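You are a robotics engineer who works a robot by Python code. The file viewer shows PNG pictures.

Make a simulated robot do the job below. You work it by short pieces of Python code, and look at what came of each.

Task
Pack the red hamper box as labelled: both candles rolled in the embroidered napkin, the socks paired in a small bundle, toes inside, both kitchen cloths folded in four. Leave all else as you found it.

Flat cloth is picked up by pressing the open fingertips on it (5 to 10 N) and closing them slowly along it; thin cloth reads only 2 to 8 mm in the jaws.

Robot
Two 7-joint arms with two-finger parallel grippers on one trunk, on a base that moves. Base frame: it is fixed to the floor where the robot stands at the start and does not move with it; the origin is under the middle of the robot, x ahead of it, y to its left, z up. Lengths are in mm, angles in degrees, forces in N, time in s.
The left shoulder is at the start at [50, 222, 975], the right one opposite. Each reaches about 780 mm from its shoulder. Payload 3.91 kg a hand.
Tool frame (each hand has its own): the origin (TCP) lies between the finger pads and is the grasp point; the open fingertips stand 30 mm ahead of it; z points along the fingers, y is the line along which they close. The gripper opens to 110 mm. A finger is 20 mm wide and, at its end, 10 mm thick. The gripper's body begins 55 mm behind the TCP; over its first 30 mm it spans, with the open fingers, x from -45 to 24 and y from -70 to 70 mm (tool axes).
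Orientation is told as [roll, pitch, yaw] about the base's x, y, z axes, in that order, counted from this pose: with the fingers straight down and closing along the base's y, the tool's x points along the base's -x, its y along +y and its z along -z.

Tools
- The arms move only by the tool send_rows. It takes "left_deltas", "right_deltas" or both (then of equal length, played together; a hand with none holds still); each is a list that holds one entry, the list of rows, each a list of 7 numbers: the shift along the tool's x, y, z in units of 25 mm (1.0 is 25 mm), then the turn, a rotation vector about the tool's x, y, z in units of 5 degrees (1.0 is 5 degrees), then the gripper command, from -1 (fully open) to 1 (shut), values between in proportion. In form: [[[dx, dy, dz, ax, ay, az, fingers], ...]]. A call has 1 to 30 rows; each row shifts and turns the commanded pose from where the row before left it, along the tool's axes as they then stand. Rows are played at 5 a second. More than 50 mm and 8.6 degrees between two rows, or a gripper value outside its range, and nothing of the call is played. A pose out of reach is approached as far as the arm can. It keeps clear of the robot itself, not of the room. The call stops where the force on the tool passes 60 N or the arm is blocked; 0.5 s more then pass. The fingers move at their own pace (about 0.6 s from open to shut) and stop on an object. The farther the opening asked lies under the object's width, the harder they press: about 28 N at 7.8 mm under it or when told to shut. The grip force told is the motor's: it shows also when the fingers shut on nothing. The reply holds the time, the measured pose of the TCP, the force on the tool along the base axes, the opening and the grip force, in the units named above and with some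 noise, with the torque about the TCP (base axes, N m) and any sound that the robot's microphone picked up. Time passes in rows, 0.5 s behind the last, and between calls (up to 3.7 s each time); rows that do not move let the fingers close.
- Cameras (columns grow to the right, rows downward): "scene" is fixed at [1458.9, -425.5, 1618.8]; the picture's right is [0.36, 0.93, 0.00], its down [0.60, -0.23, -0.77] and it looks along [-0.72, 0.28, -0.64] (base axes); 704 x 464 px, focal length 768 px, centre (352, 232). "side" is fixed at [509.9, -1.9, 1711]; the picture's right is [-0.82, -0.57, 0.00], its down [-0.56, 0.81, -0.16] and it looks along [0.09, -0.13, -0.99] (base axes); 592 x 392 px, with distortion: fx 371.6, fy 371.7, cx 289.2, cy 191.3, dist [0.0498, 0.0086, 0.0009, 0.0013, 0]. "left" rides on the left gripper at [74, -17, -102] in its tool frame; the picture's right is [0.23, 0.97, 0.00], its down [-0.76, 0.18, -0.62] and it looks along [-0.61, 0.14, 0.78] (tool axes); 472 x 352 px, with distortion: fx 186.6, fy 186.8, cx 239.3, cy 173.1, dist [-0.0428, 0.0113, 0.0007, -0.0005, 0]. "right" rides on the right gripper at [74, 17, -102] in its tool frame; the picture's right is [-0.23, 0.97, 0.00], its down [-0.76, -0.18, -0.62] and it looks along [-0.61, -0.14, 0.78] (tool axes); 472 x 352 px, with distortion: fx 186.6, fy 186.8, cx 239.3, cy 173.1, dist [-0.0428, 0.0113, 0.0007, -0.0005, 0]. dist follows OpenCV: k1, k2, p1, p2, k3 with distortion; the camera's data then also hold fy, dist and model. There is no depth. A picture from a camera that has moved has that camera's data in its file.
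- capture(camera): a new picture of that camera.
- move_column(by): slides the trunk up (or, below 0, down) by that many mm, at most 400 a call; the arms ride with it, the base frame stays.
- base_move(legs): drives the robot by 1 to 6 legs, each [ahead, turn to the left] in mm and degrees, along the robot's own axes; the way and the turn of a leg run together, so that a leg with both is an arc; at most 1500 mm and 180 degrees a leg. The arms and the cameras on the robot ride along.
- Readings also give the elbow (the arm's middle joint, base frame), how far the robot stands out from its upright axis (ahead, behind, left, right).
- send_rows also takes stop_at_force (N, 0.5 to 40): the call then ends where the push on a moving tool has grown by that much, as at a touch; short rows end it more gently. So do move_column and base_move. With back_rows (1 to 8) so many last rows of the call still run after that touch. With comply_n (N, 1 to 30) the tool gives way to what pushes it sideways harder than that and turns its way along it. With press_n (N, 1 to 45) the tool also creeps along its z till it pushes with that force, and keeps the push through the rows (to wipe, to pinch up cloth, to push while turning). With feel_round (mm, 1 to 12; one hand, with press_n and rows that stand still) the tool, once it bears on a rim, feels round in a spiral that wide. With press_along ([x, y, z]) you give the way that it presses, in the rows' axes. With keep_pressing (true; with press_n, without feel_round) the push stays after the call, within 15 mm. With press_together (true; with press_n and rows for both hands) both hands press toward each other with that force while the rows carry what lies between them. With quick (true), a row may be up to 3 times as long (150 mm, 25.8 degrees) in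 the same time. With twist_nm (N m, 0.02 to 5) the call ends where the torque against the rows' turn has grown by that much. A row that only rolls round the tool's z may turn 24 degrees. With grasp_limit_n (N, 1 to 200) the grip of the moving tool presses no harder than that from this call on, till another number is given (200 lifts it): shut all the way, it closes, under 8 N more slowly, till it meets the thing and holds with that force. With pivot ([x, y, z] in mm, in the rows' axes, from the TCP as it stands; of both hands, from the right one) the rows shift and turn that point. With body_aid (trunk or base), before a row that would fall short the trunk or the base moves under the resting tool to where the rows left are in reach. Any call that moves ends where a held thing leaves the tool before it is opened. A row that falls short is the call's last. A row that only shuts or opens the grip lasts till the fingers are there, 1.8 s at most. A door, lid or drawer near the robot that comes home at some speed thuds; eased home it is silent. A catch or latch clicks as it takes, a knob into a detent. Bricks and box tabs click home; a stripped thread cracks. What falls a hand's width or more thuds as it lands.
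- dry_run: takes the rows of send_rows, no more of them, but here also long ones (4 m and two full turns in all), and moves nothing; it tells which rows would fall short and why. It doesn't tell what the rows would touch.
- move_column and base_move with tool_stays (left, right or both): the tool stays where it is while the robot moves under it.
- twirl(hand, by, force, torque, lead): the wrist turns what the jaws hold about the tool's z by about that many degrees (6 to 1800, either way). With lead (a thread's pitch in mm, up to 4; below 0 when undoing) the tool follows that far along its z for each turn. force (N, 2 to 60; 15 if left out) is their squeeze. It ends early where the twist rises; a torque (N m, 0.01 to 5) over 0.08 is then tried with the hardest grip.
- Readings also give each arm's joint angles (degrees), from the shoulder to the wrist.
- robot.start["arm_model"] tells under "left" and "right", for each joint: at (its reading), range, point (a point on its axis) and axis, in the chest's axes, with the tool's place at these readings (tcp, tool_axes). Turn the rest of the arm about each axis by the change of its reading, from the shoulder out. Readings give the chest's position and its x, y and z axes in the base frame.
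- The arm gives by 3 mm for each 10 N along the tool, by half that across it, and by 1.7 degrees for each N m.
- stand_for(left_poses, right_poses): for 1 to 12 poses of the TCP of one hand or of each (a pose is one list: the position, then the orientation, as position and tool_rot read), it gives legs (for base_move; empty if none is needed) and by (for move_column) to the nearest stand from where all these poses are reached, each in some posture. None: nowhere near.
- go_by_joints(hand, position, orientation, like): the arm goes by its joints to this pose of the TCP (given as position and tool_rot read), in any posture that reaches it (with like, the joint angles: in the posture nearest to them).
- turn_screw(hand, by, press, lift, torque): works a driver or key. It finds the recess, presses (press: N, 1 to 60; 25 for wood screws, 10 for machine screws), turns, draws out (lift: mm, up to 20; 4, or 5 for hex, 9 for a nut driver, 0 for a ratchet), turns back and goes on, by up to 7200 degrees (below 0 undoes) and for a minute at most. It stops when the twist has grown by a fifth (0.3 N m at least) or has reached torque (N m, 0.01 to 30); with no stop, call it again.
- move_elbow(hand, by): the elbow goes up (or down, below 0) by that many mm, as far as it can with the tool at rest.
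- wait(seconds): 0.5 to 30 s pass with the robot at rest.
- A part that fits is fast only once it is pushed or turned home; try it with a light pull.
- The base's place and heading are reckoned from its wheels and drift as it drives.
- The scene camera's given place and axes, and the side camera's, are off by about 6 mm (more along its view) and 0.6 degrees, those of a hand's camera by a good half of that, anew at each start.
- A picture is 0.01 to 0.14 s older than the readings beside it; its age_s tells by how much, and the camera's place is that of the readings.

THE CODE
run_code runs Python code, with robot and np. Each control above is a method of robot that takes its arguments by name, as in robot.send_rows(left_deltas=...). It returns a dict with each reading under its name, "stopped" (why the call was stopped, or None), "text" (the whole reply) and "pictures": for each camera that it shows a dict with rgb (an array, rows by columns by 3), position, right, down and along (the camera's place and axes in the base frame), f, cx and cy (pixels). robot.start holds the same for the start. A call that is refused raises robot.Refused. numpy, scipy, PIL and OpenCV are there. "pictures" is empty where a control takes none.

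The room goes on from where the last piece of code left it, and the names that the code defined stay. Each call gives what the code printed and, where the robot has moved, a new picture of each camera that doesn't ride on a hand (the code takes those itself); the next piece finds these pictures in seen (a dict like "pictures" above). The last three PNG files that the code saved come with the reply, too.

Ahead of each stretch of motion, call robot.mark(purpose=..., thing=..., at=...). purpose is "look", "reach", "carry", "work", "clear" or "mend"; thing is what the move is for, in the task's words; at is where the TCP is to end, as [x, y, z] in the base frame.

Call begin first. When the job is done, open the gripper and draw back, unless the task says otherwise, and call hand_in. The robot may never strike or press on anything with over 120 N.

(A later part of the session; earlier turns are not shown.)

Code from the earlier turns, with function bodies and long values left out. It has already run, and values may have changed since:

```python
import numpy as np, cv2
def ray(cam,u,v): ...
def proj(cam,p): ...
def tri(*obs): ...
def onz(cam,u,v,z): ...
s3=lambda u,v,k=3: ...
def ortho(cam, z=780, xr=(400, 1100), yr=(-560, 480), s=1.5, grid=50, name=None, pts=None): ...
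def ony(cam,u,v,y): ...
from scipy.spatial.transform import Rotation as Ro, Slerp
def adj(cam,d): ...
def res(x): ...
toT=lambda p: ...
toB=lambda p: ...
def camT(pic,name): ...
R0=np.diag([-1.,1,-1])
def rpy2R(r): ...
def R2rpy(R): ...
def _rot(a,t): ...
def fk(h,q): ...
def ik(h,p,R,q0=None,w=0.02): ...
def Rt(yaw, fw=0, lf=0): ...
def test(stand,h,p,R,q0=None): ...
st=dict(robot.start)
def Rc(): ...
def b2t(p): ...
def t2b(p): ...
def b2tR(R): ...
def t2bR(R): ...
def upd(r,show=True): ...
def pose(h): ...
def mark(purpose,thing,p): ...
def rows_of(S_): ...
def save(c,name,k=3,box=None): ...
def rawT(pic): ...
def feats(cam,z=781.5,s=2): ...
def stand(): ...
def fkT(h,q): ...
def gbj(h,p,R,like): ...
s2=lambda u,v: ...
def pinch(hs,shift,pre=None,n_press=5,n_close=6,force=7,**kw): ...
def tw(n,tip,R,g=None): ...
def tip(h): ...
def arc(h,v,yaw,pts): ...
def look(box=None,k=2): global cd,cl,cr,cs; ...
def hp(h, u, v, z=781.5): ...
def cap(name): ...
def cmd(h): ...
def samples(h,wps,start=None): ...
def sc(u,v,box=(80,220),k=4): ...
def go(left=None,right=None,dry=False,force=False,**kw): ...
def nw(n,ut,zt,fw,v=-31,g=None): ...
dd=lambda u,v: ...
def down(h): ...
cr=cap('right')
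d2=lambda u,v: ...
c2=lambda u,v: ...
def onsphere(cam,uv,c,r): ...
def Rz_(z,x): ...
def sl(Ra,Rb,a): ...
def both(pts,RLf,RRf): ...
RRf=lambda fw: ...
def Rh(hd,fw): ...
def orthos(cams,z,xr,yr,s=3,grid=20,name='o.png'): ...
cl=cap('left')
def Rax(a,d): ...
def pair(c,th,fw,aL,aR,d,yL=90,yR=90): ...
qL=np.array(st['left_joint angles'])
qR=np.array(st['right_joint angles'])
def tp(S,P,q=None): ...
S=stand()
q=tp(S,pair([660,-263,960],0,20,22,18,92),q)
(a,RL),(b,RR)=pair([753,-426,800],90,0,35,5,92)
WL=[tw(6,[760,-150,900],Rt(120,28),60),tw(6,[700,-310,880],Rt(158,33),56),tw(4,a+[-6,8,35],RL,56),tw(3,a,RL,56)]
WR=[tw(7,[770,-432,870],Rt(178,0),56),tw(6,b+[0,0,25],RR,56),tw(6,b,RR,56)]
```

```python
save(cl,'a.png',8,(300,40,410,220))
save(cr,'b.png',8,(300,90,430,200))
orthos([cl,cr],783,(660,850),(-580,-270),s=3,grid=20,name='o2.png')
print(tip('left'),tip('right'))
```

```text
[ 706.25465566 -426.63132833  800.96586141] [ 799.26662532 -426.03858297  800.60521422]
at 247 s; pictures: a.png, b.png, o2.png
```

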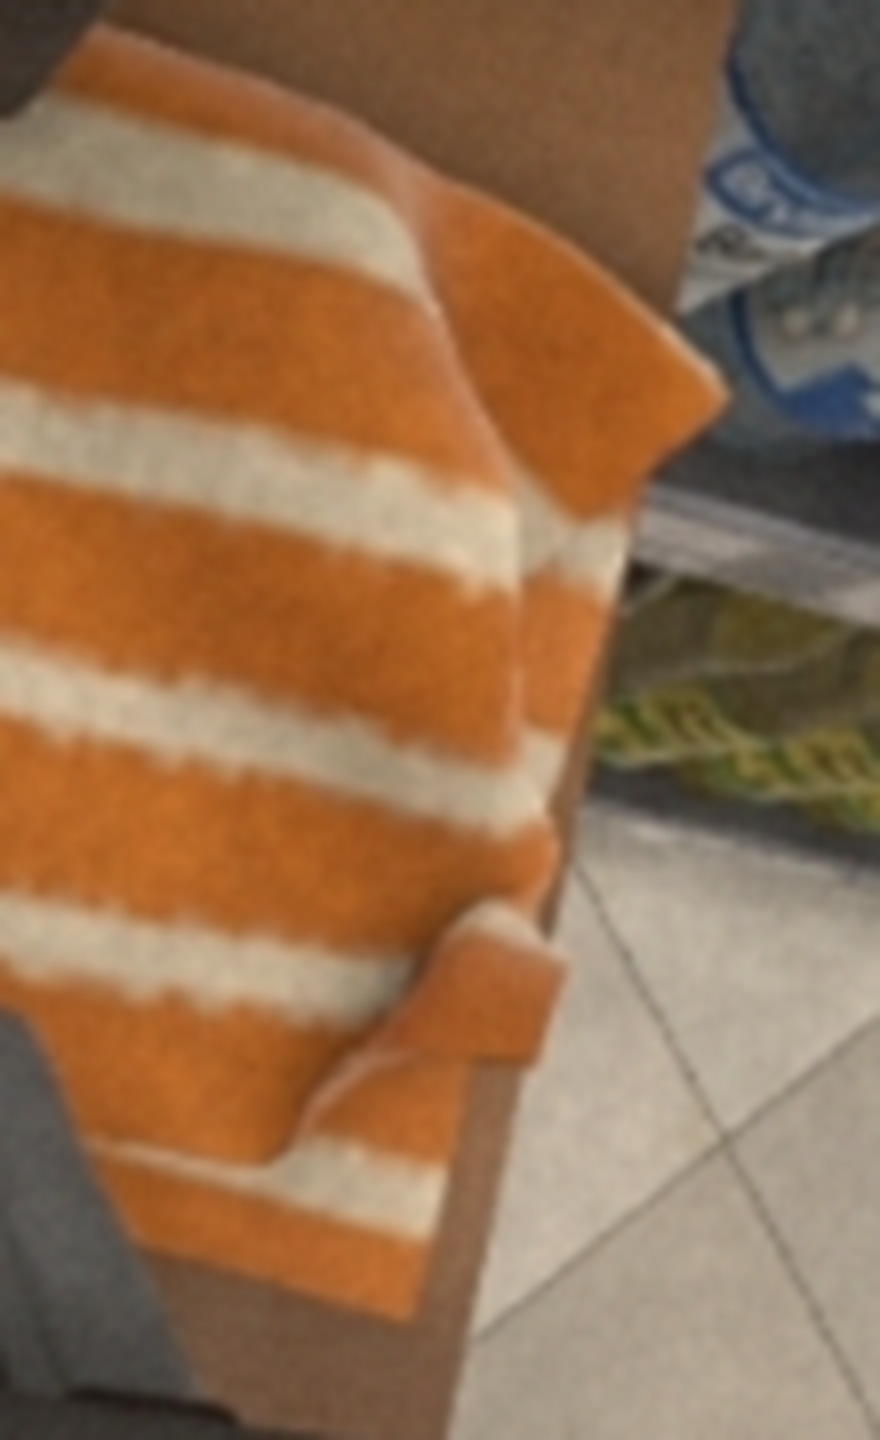

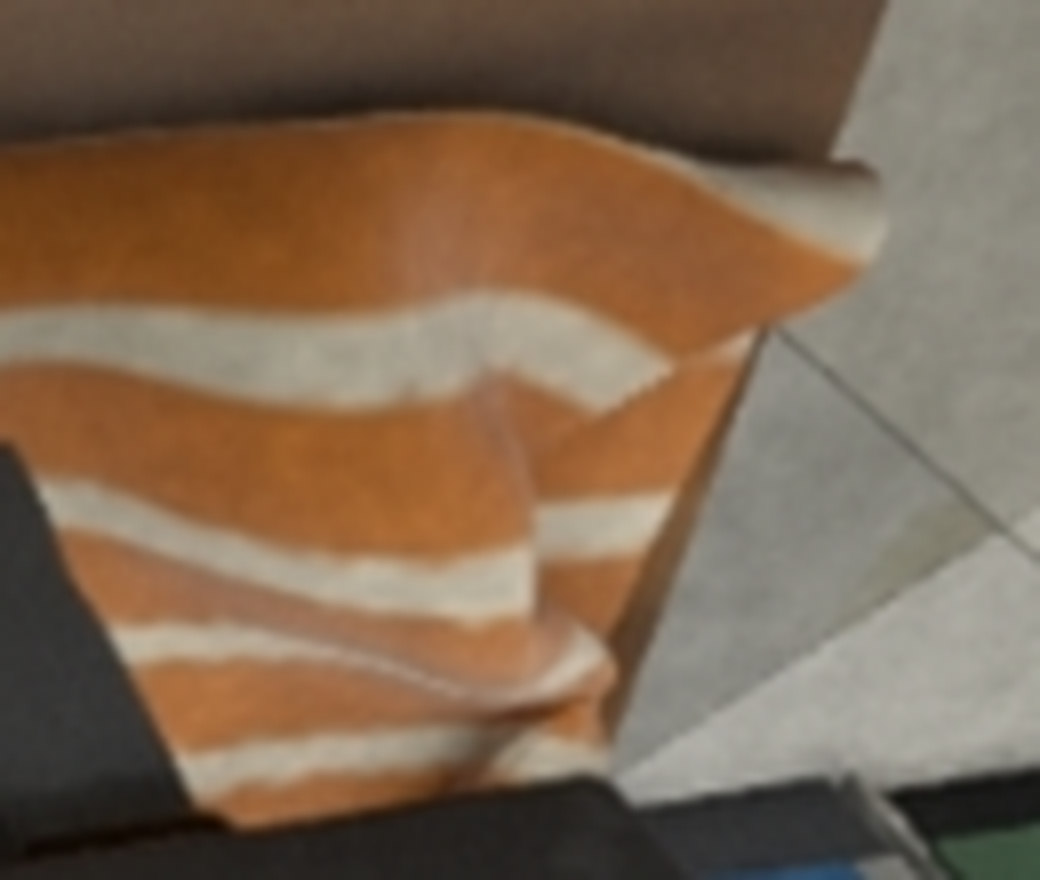

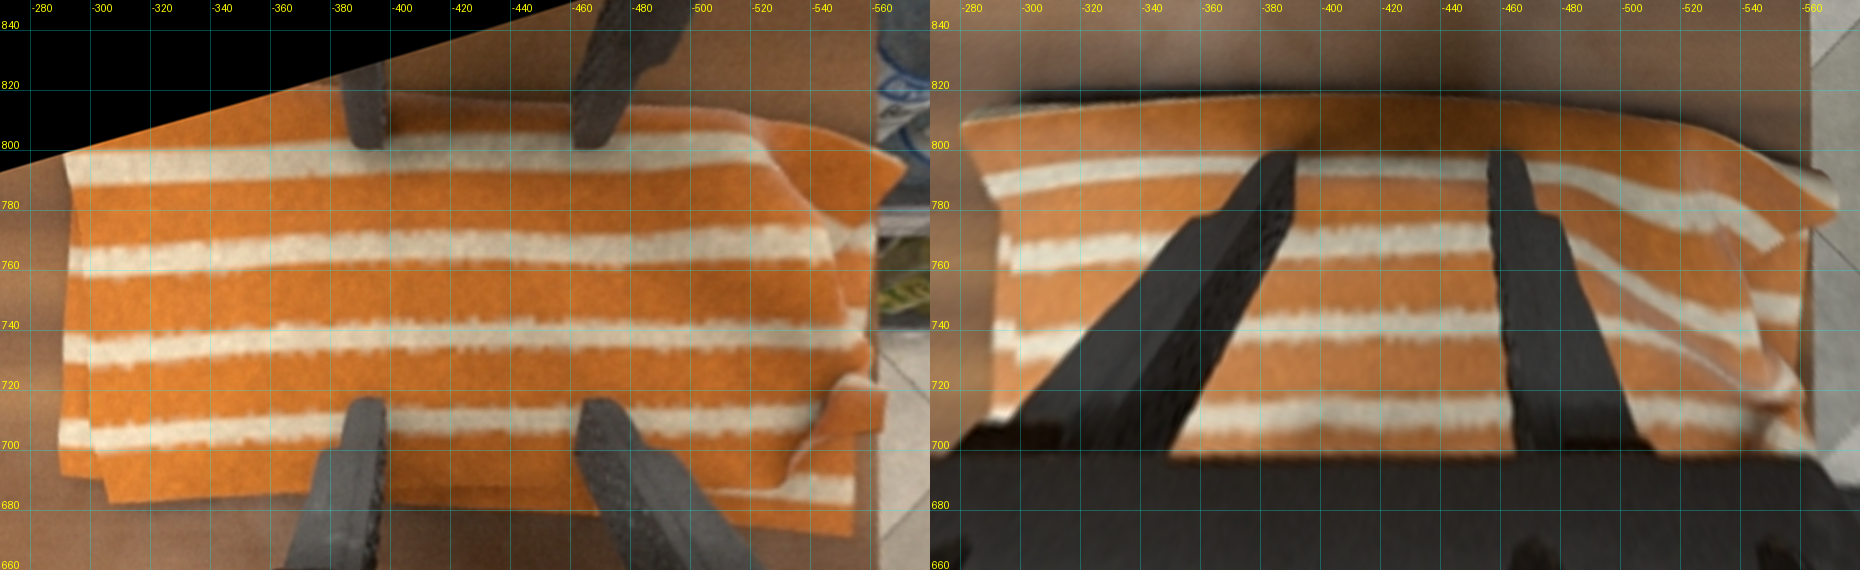

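```python
mark('reach','orange kitchen cloth',[691,-429,813])
r=go(left=[tw(3,[709,-429,791],RL,56)],right=[tw(3,[800,-426,786],RR,56)])
pa=[-float(np.sin(np.radians(15))),0,float(np.cos(np.radians(15)))]
print(down('left'),down('right'))
W=[(4,None,None,56),(10,None,None,0),(2,None,None,0)]
r=go(left=W,right=W,press_n=7,press_along=pa)
print(tip('left'),tip('right'))
look(box=(80,220,400,464),k=4)
```

```text
t 247.7 stopped: None
  left [ 691.9 -428.7  815.6] [  -0.2   35.2 -179.9] F [-0.3, -0.2, 0.2] w 57.0 gf 0.1 q [ 108  -20 -112   68 -100   70   93]
  right [ 802.9 -426.8  815.1] [  0.   -4.8 180. ] F [-0.4, -0.4, 0.6] w 55.7 gf 0.0 q [  97   13 -102   39  -75   93   26]
  extra {"left joints allow a turn about the tool's z of": [260.0, -80.0], "right joints allow a turn about the tool's z of": [150.0, -190.0]}
[-0.5764323161697933, 0.0028523679958163614, 0.8171399200087731] [0.08367784333231547, 8.673617379884035e-19, 0.9964928592495043]
t 256.0 stopped: None
  left [ 695.5 -427.6  812.4] [   0.    35.4 -179.6] F [-0.7, 1.4, 7.1] w 9.5 gf 25.9 q [ 107  -20 -112   67 -100   69   93]
  right [ 800.  -426.2  812.7] [ -0.2  -4.6 180. ] F [-0.6, 0.8, 7.3] w 3.5 gf 11.2 q [  97   14 -102   41  -76   92   26]
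  extra {'left_mean force': [-0.78, 1.28, 6.67], 'right_mean force': [-0.34, 0.95, 7.11], "left joints allow a turn about the tool's z of": [260.0, -80.0], "right joints allow a turn about the tool's z of": [150.0, -200.0]}
[ 712.91501932 -427.48007541  787.94616613] [ 797.63303858 -426.10551378  782.79681583]
at 256 s; pictures: scene, side, hands.png, scene.png
```

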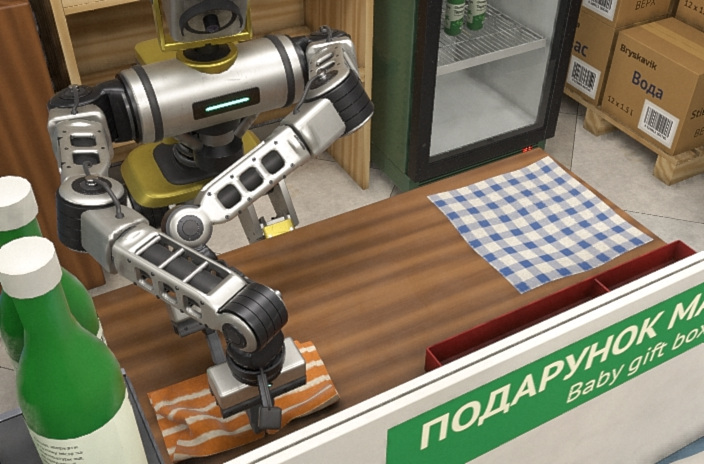

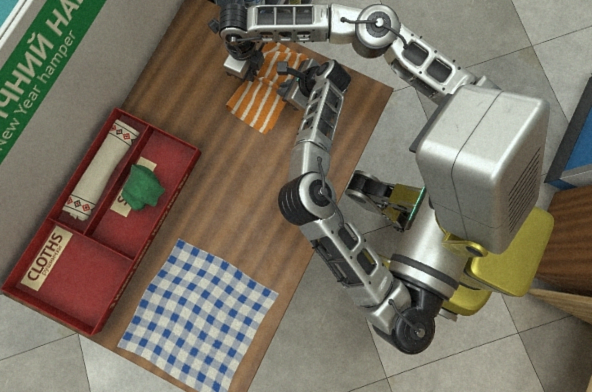

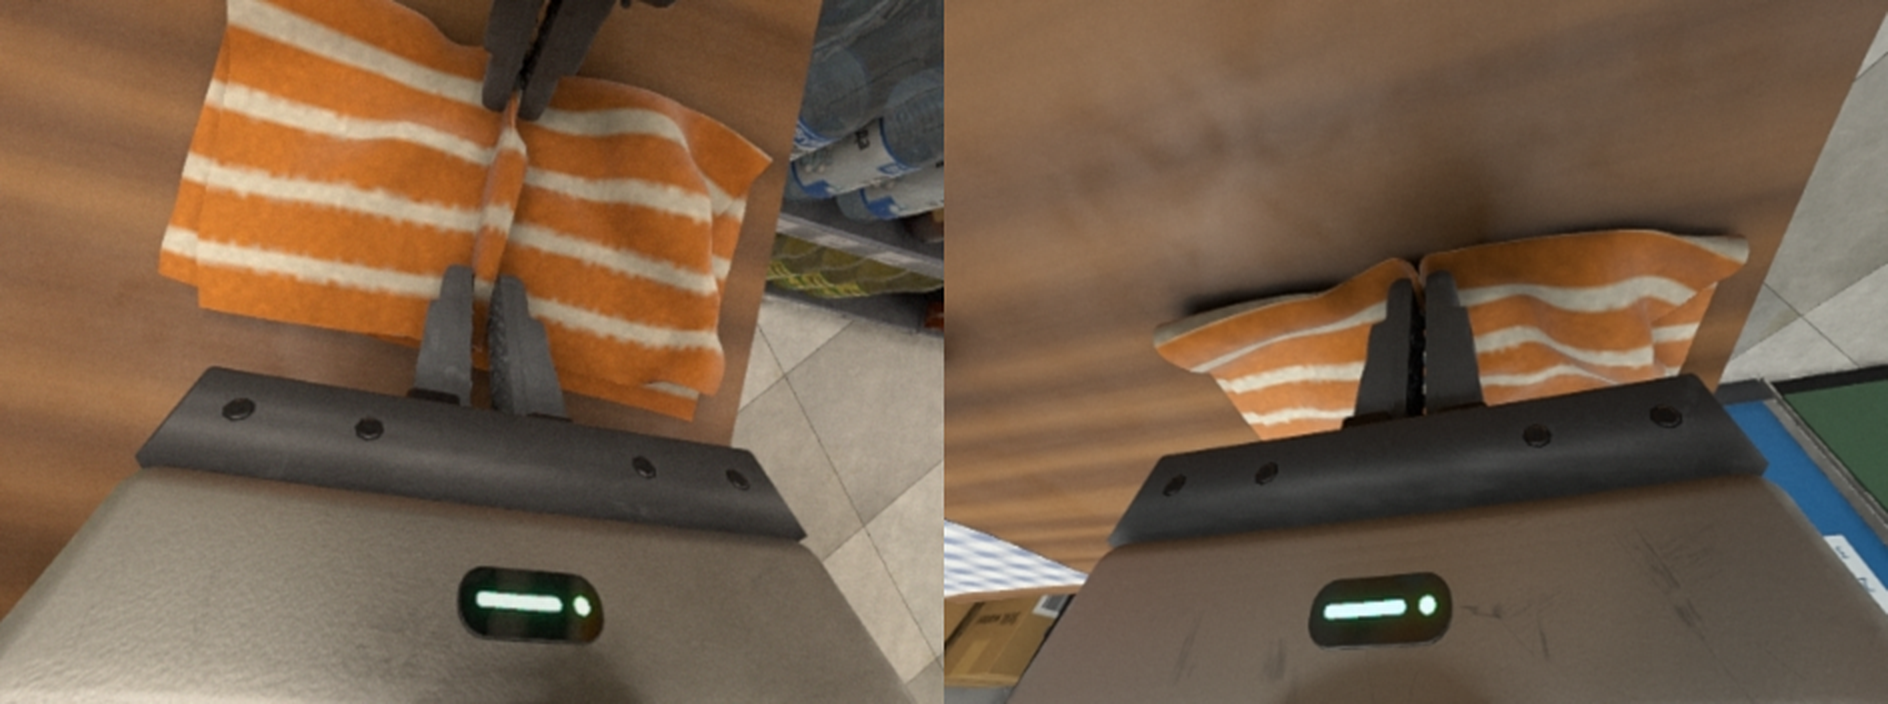

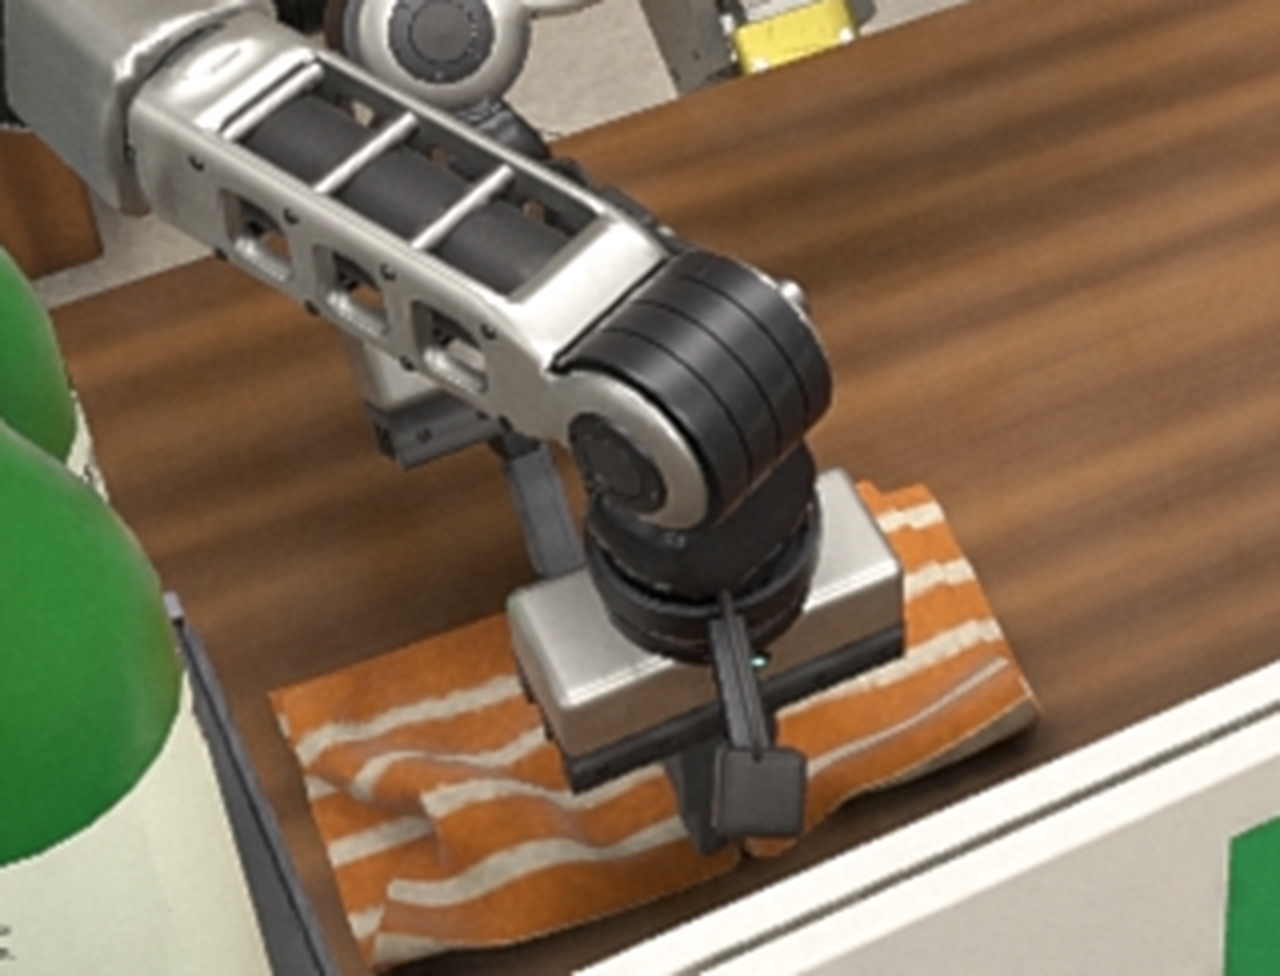

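```python
def pw(n,c,th,fw,aL,aR,d,g=0,dz=0,**k):
    (a,RL),(b,RR)=pair(c,th,fw,aL,aR,d,**k)
    return tw(n,a+[0,0,dz],RL,g),tw(n,b,RR,g)
def gop(P,**kw): return go(left=[p[0] for p in P],right=[p[1] for p in P],**kw)
P=[pw(4,[753,-424,815],90,0,35,5,86,dz=5),pw(5,[742,-415,885],84,0,34,6,86,dz=4),pw(5,[720,-398,955],70,3,30,10,86,dz=3)]
gop(P,dry=True)
mark('carry','orange kitchen cloth',[695,-437,985])
r=gop(P)
look(box=(80,140,400,420),k=4)
```

```text
every row is in reach
t 259.4 stopped: None
  left [ 664.1 -380.6  982.3] [ -3.3  29.7 158.1] F [1.0, -1.0, -0.1] w 8.8 gf 24.7 q [122  -3 -94  78 -85  79  62]
  right [ 766.  -415.1  984.5] [ -2.8 -10.3 160.4] F [-1.1, 0.4, 0.9] w 3.3 gf 10.7 q [112  11 -96  32 -67 113  45]
  extra {"left joints allow a turn about the tool's z of": [230.0, -110.0], "right joints allow a turn about the tool's z of": [130.0, -210.0]}
at 260 s; pictures: scene, side, hands.png, scene.png
```

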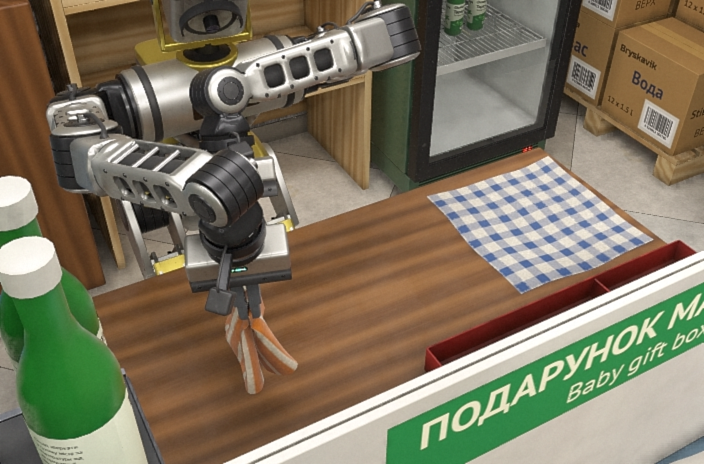

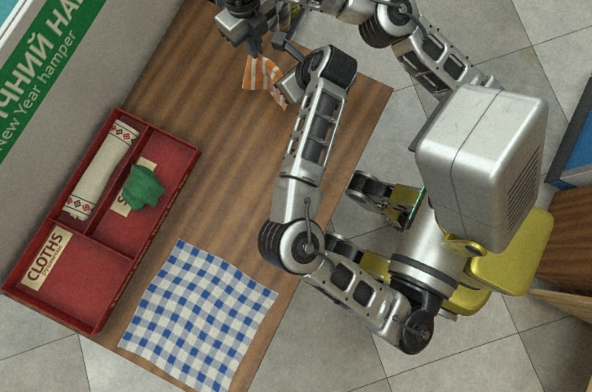

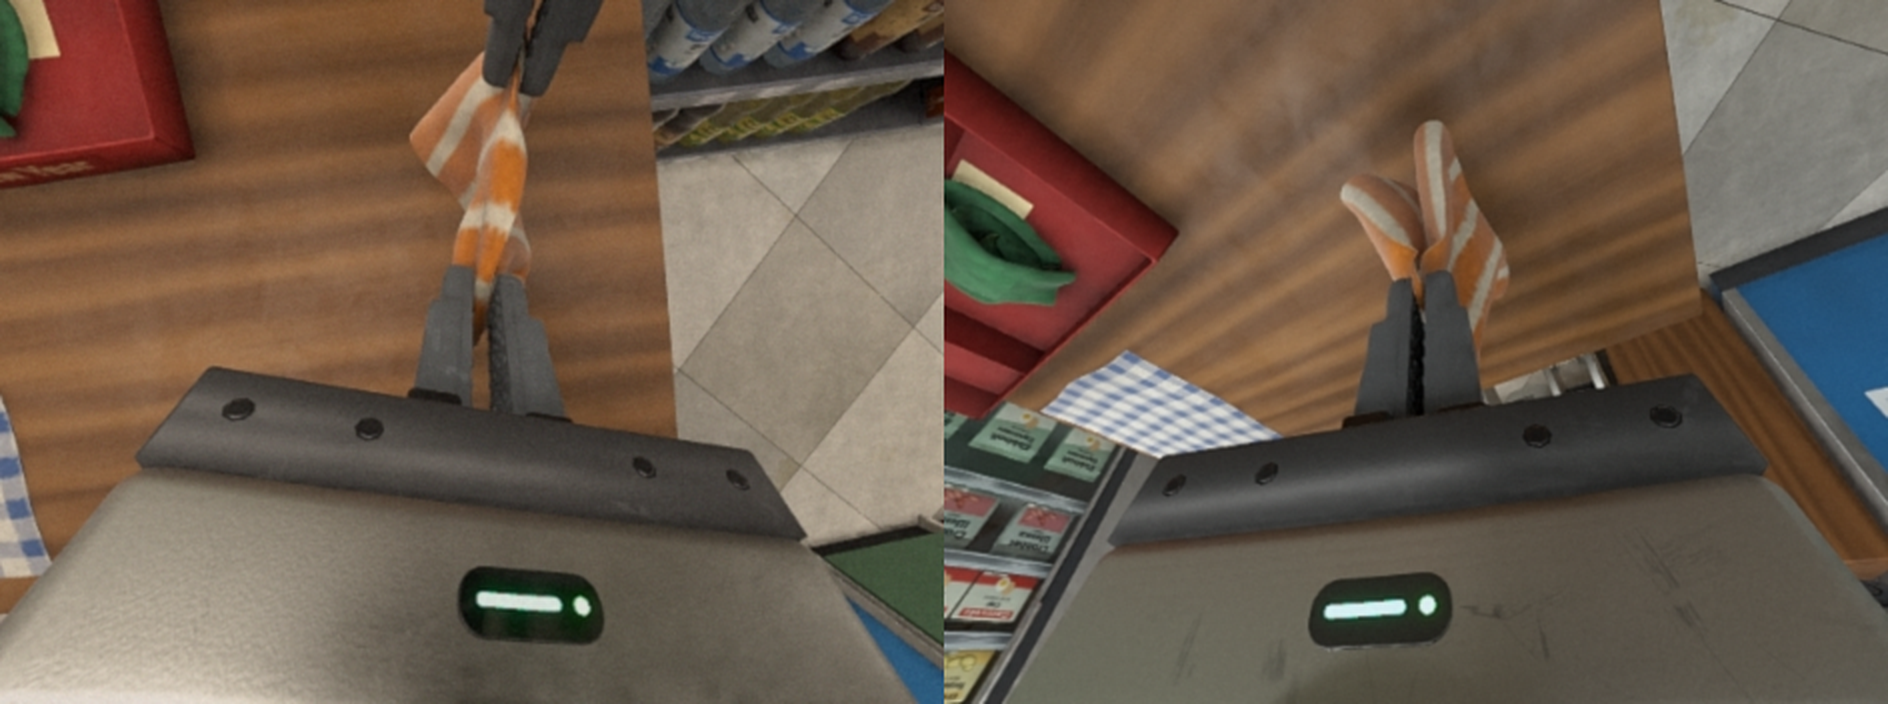

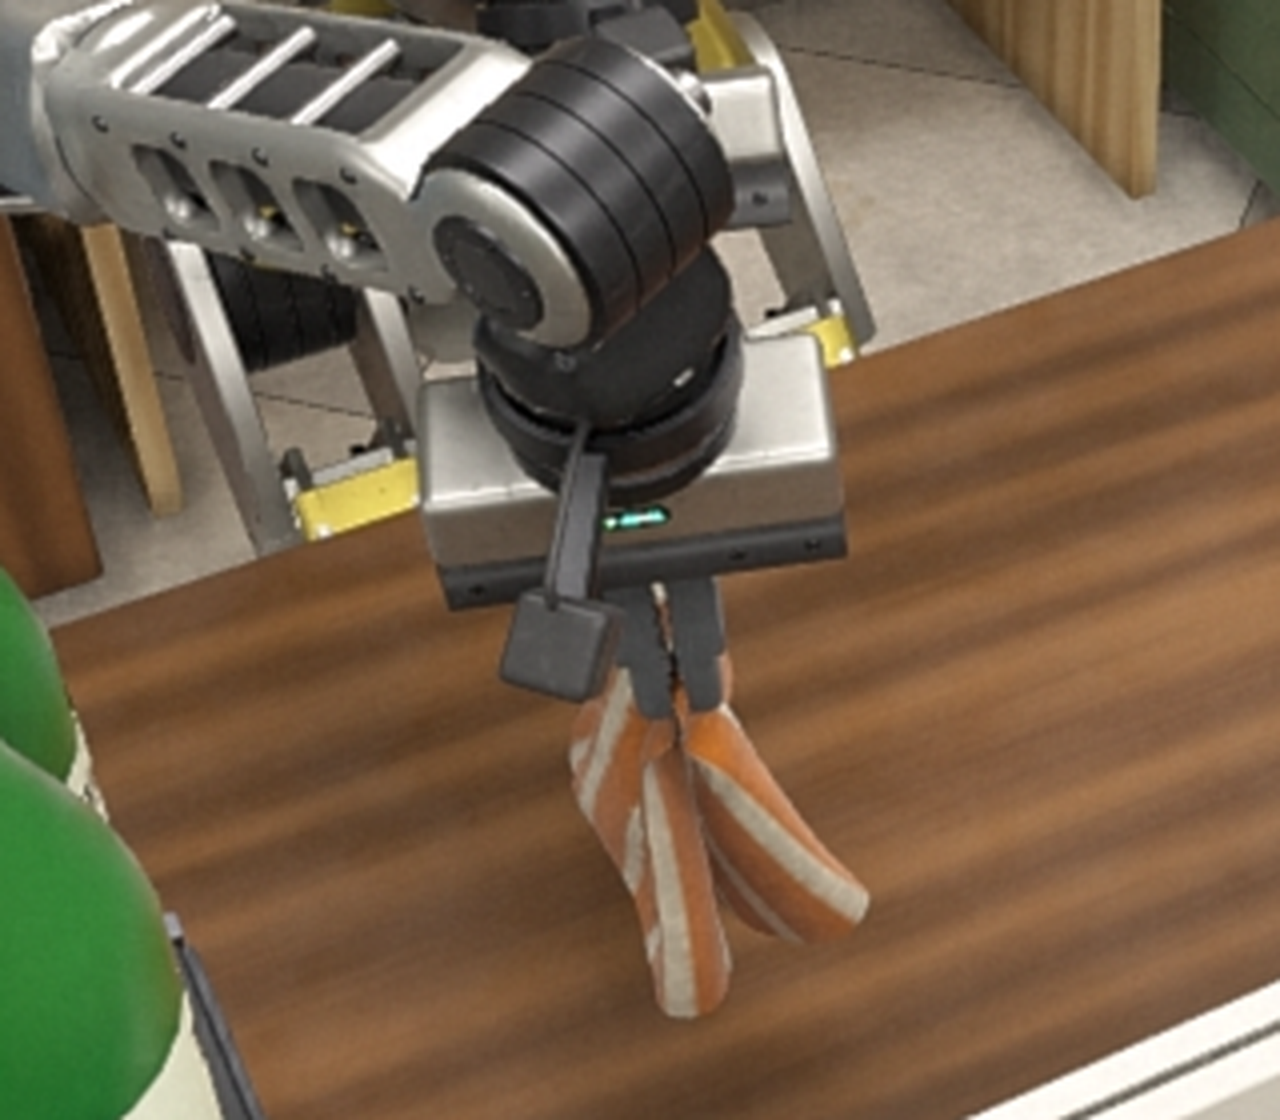

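```python
P=[pw(7,[690,-330,975],40,10,26,14,88,dz=2),pw(9,[660,-200,985],0,20,22,18,90,dz=1)]
gop(P,dry=True)
mark('carry','orange kitchen cloth',[650,-200,1010])
r=gop(P)
look(box=(220,100,480,340),k=4)
for z in (0,100,200):
    print(z,onz(cd,350,180,z).round(),onz(cd,321,243,z).round(),onz(cd,360,171,z).round(),onz(cd,328,232,z).round(),onz(cd,320,255,z).round())
print('pallet',onz(cs,580,143,0).round(),onz(cs,668,184,0).round(),'fridge',onz(cs,405,192,0).round(),onz(cs,558,137,0).round(), onz(cs,362,183,0).round())
print(st['stands out'],stand())
```

```text
every row is in reach
t 264.1 stopped: None
  left [ 650.  -143.1 1011.5] [-21.8  20.9  82.2] F [1.1, -1.3, 0.8] w 3.1 gf 8.8 q [114  46 -80 104 -73  82 -30]
  right [ 650.4 -254.1 1010.7] [-20.9 -16.9  96.4] F [-0.6, -2.4, -0.8] w 3.3 gf 10.9 q [128  22 -97  95 -68  72 160]
  extra {"left joints allow a turn about the tool's z of": [140.0, -210.0], "right joints allow a turn about the tool's z of": [50.0, -330.0]}
0 [ 401. -486.    0.] [ 393. -162.    0.] [ 378. -546.    0.] [ 386. -221.    0.] [ 373. -112.    0.]
100 [ 407. -461.  100.] [ 399. -157.  100.] [ 385. -518.  100.] [ 393. -212.  100.] [ 381. -109.  100.]
200 [ 413. -437.  200.] [ 406. -151.  200.] [ 392. -490.  200.] [ 400. -203.  200.] [ 388. -106.  200.]
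pallet [-376. 1353.    0.] [ -21. 1451.    0.] fridge [-424.  593.    0.] [-449. 1306.    0.] [-542.  485.    0.]
[480.0, 290.0, 490.0, 380.0] (np.float64(206.57303559400663), np.float64(-263.28939670741084), np.float64(0.2627077852230179), np.float64(974.2))
at 264 s; pictures: scene, side, hands.png, scene.png
```

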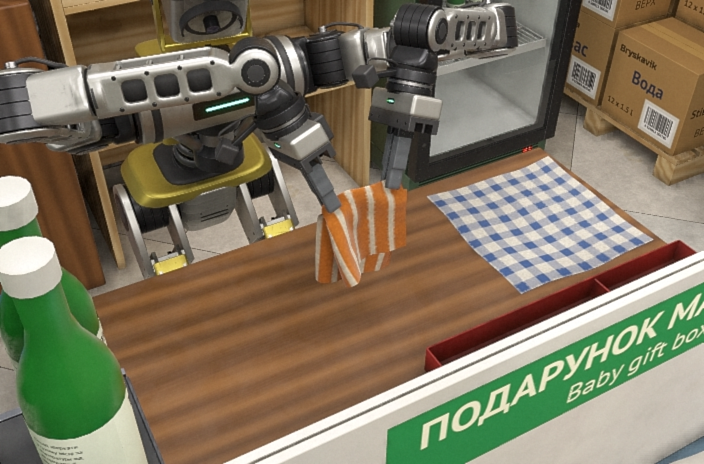

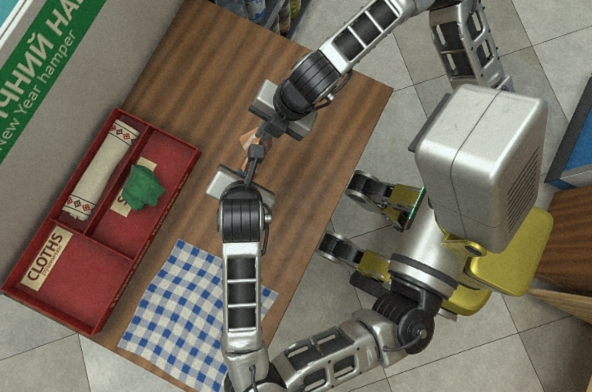

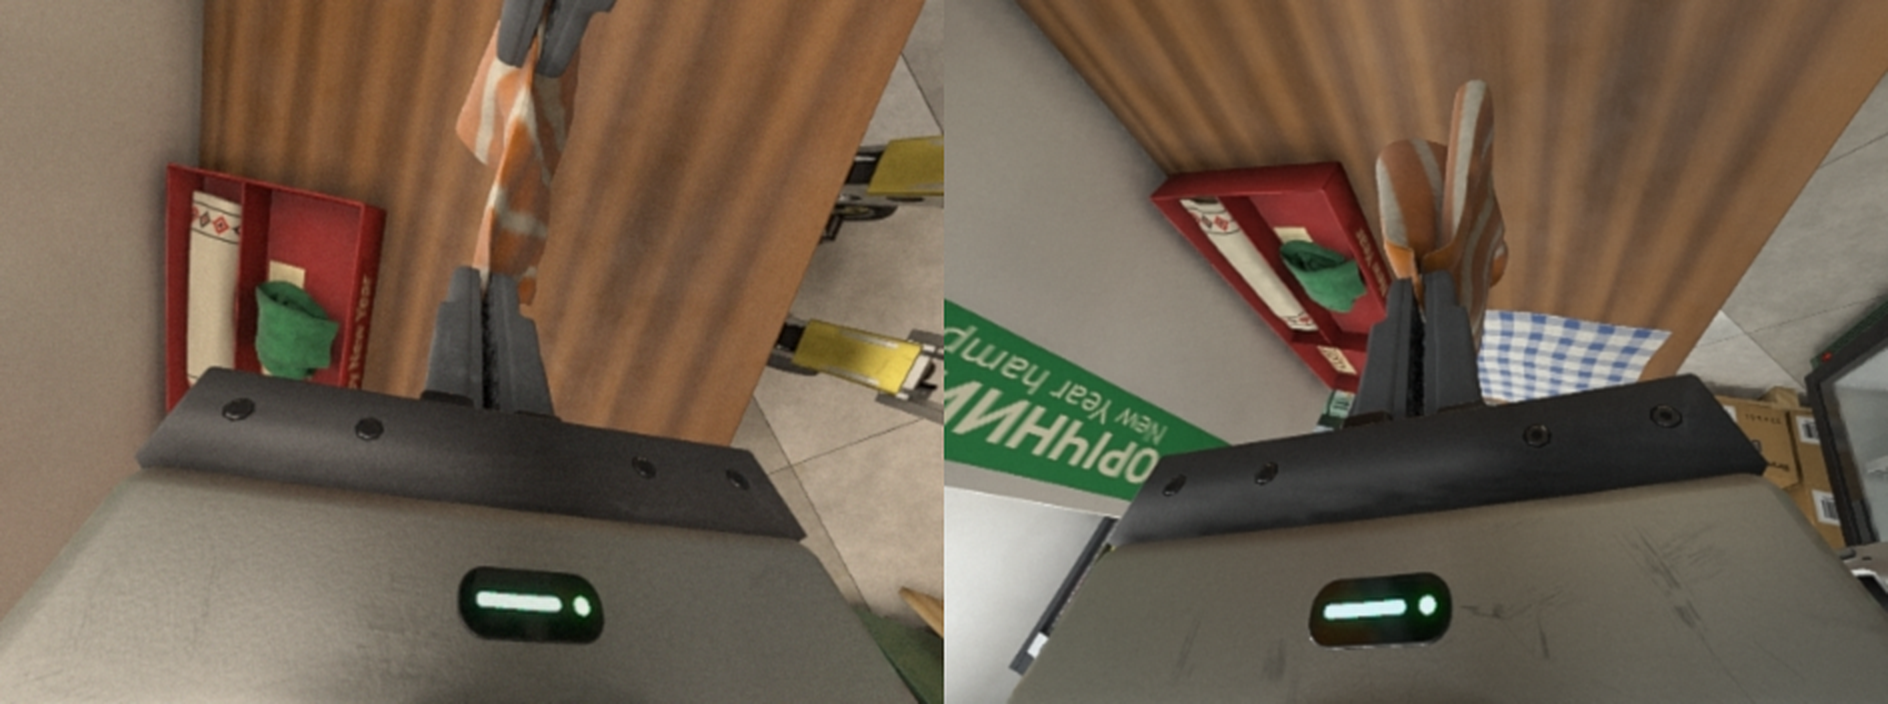

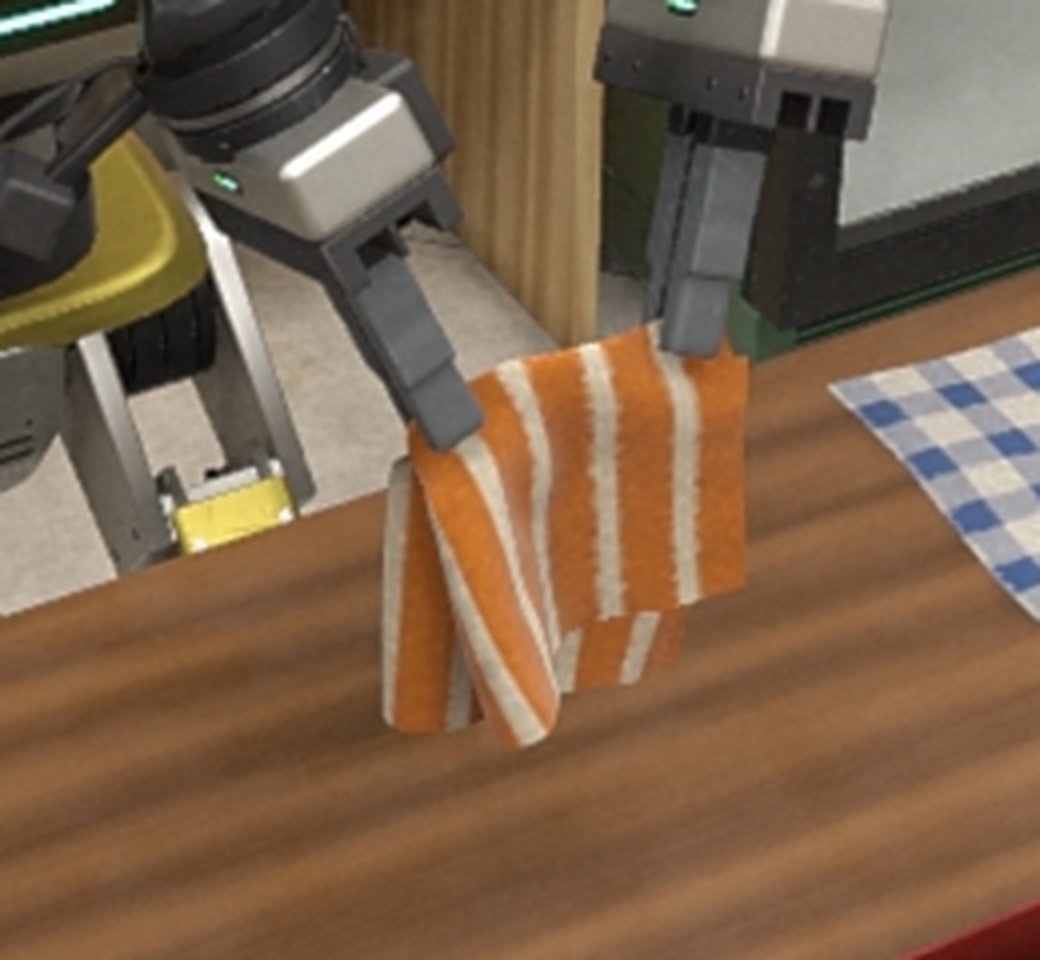

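```python
look()
save(cs,'scene.png',8,(295,165,425,305))
save(cl,'a.png',6,(200,0,320,180))
save(cr,'b.png',6,(190,20,320,200))
```

```text
at 265 s; pictures: scene.png, a.png, b.png
```

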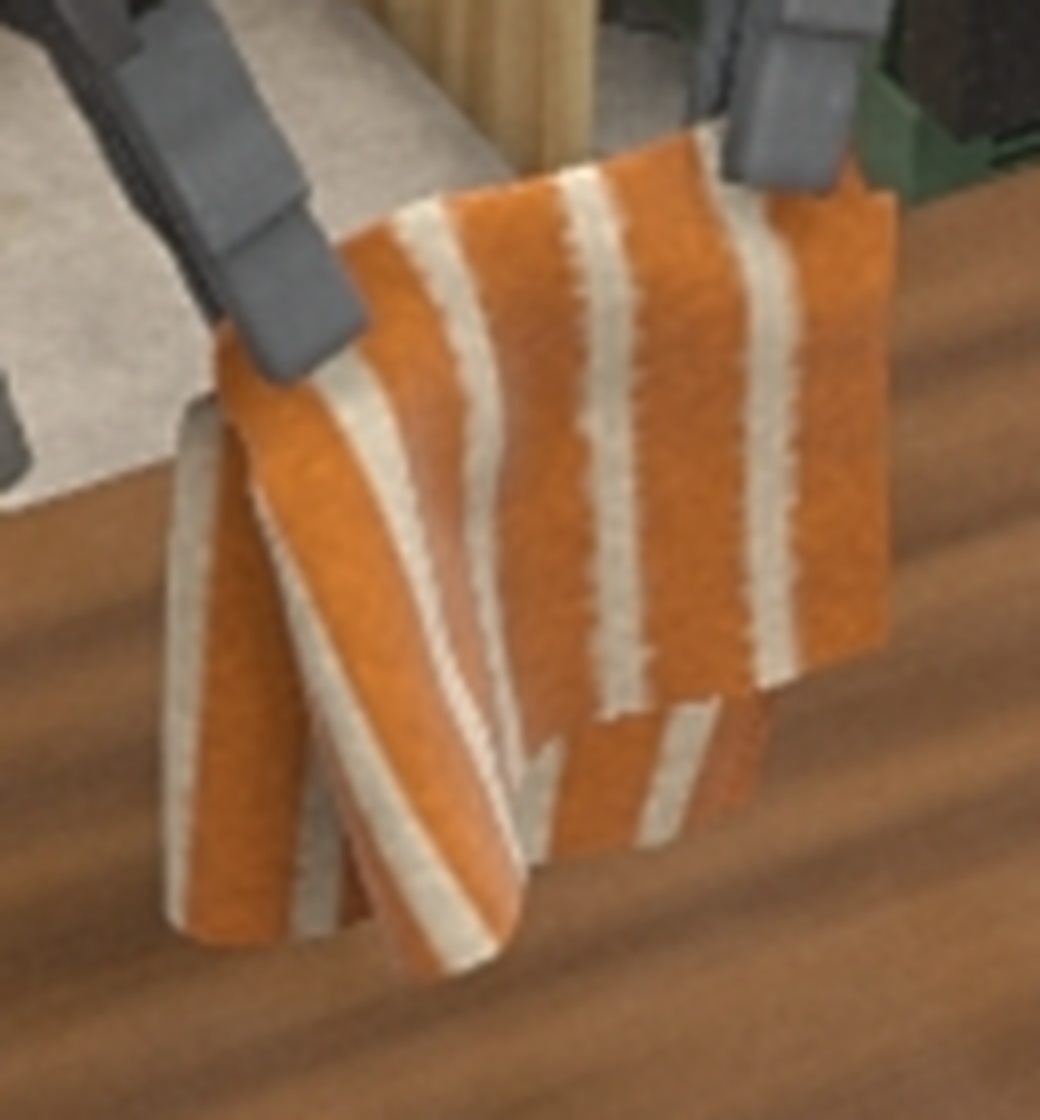

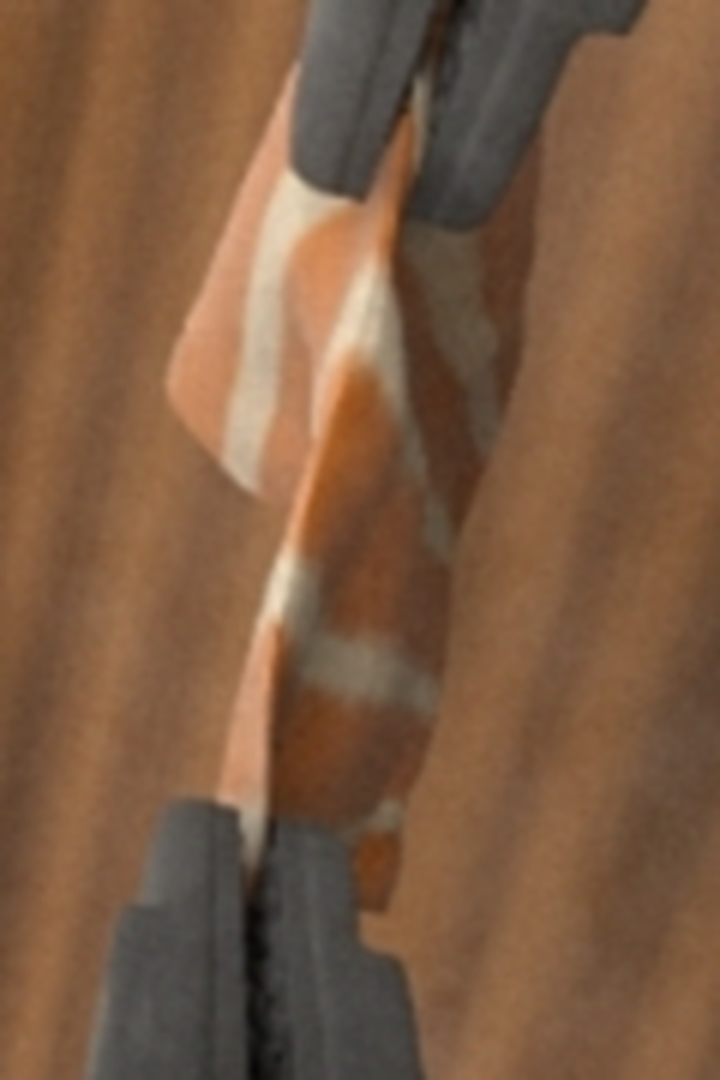

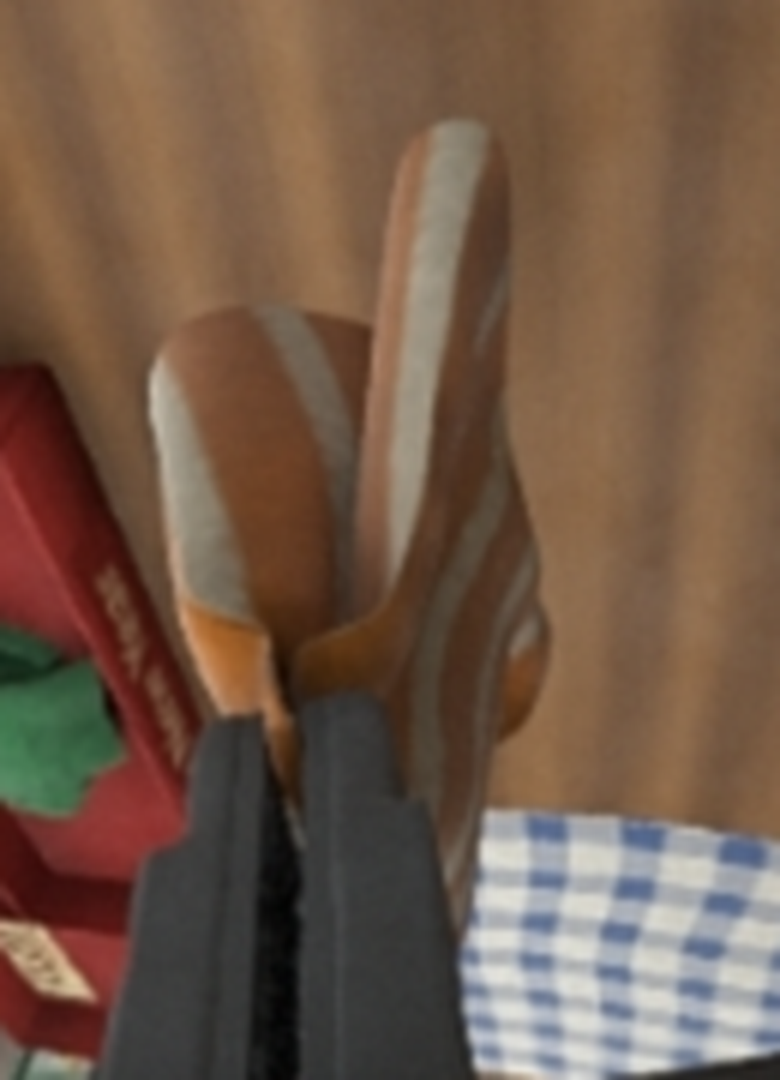

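```python
def pair2(T,th,ph,fw,aL,aR,d,deep=0):
    Z=Rax('z',th)@Rax('x',-ph);T=np.array(T,float)
    RL=Z@Rax('y',-fw)@Rax('x',-aL)@Rax('z',90)@R0
    RR=Z@Rax('y',-fw)@Rax('x',aR)@Rax('z',90)@R0
    return (T+Z@[0,d,-deep],RL),(T,RR)
def pw2(n,*a,gL=0,gR=0,**k):
    (p,RL),(q,RR)=pair2(*a,**k);return tw(n,p,RL,gL),tw(n,q,RR,gR)
qL=np.array(st['left_joint angles']);qR=np.array(st['right_joint angles'])
print(tip('left'),tip('right'))
for a_ in [([660,-270,1005],15,40,12,30,10,88),([660,-270,1005],30,45,10,32,8,88),([660,-280,1000],40,55,8,32,8,88),([660,-250,1000],0,40,15,30,12,88)]:
    print(a_);tp(stand(),pair2(*a_))
    gop([pw2(10,*a_)],dry=True)
```

```text
[ 659.65650456 -154.43194108  985.47813159] [ 660.11355351 -244.81642104  983.88421406]
([660, -270, 1005], 15, 40, 12, 30, 10, 88)
 L [ 92.  65. -82. 126. -77.  27. -16.] 0.0 [396. 222. 982.] 
 R [ 135.   -4. -106.   71.  -70.  106.  134.] 0.0 [ 471. -442. 1178.]
every row is in reach
([660, -270, 1005], 30, 45, 10, 32, 8, 88)
 L [  59.   60.  -52.  140. -130.   38.   30.] 0.0 [400. 210. 902.] 
 R [ 137.   -3. -107.   78.  -74.  102.  126.] 0.0 [ 463. -447. 1187.]
every row is in reach
([660, -280, 1000], 40, 55, 8, 32, 8, 88)
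 L [  26.   33.  -32.  142. -154.   50.   21.] 7.2 [383. 112. 753.] 
 R [ 140.   -3. -109.   88.  -80.   99.  123.] 0.0 [ 452. -450. 1197.]
every row is in reach
([660, -250, 1000], 0, 40, 15, 30, 12, 88)
 L [ 79.  62. -69. 112. -48.  42. -56.] 0.0 [407. 215. 952.] 
 R [ 132.  -11. -107.   60.  -68.  109.  144.] 0.0 [ 474. -408. 1164.]
every row is in reach
at 265 s; pictures: scene, side
```

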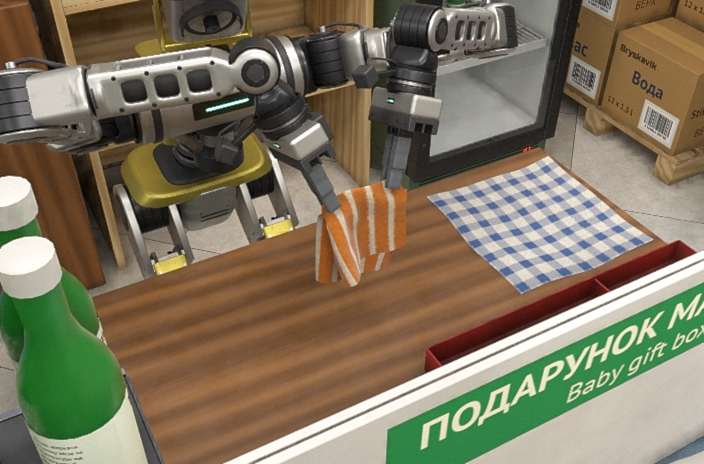

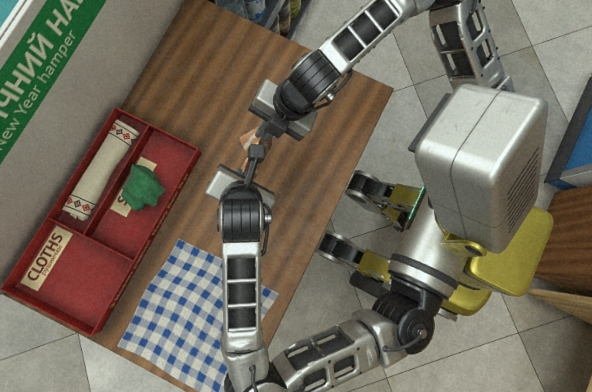

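```python
A=([672,-285,1005],8,45,10,28,13,87)
tp(stand(),pair2(*A))
P=[pw2(5,[666,-265,1000],4,22,15,25,15,88),pw2(5,*A),pw2(3,*A)]
mark('mend','orange kitchen cloth',pair2(*A)[0][0]-30*pair2(*A)[0][1][:,2])
r=gop(P)
look()
save(cs,'scene.png',6,(270,150,430,330))
```

```text
L [ 81.  58. -72. 115. -59.  32. -39.] 0.0 [428. 202. 952.] 
 R [ 132.   -7. -109.   62.  -70.  111.  135.] 0.0 [ 478. -428. 1167.]
t 267.5 stopped: None
  left [ 654.5 -195.8  952.3] [-22.   71.8  83.8] F [1.7, 1.1, 1.6] w 3.1 gf 8.3 q [ 81  58 -72 115 -59  32 -39]
  right [ 665.2 -270.9 1030.9] [ -8.3  32.4 100.8] F [-1.8, 1.2, -1.9] w 3.3 gf 10.2 q [ 135   -8 -113   63  -66  108  134]
  extra {'left_mean force': [1.63, 1.14, 1.69], 'right_mean force': [-1.58, 0.97, -1.74], "left joints allow a turn about the tool's z of": [140.0, -300.0], "right joints allow a turn about the tool's z of": [40.0, -300.0]}
at 268 s; pictures: scene, side, hands.png, scene.png
```

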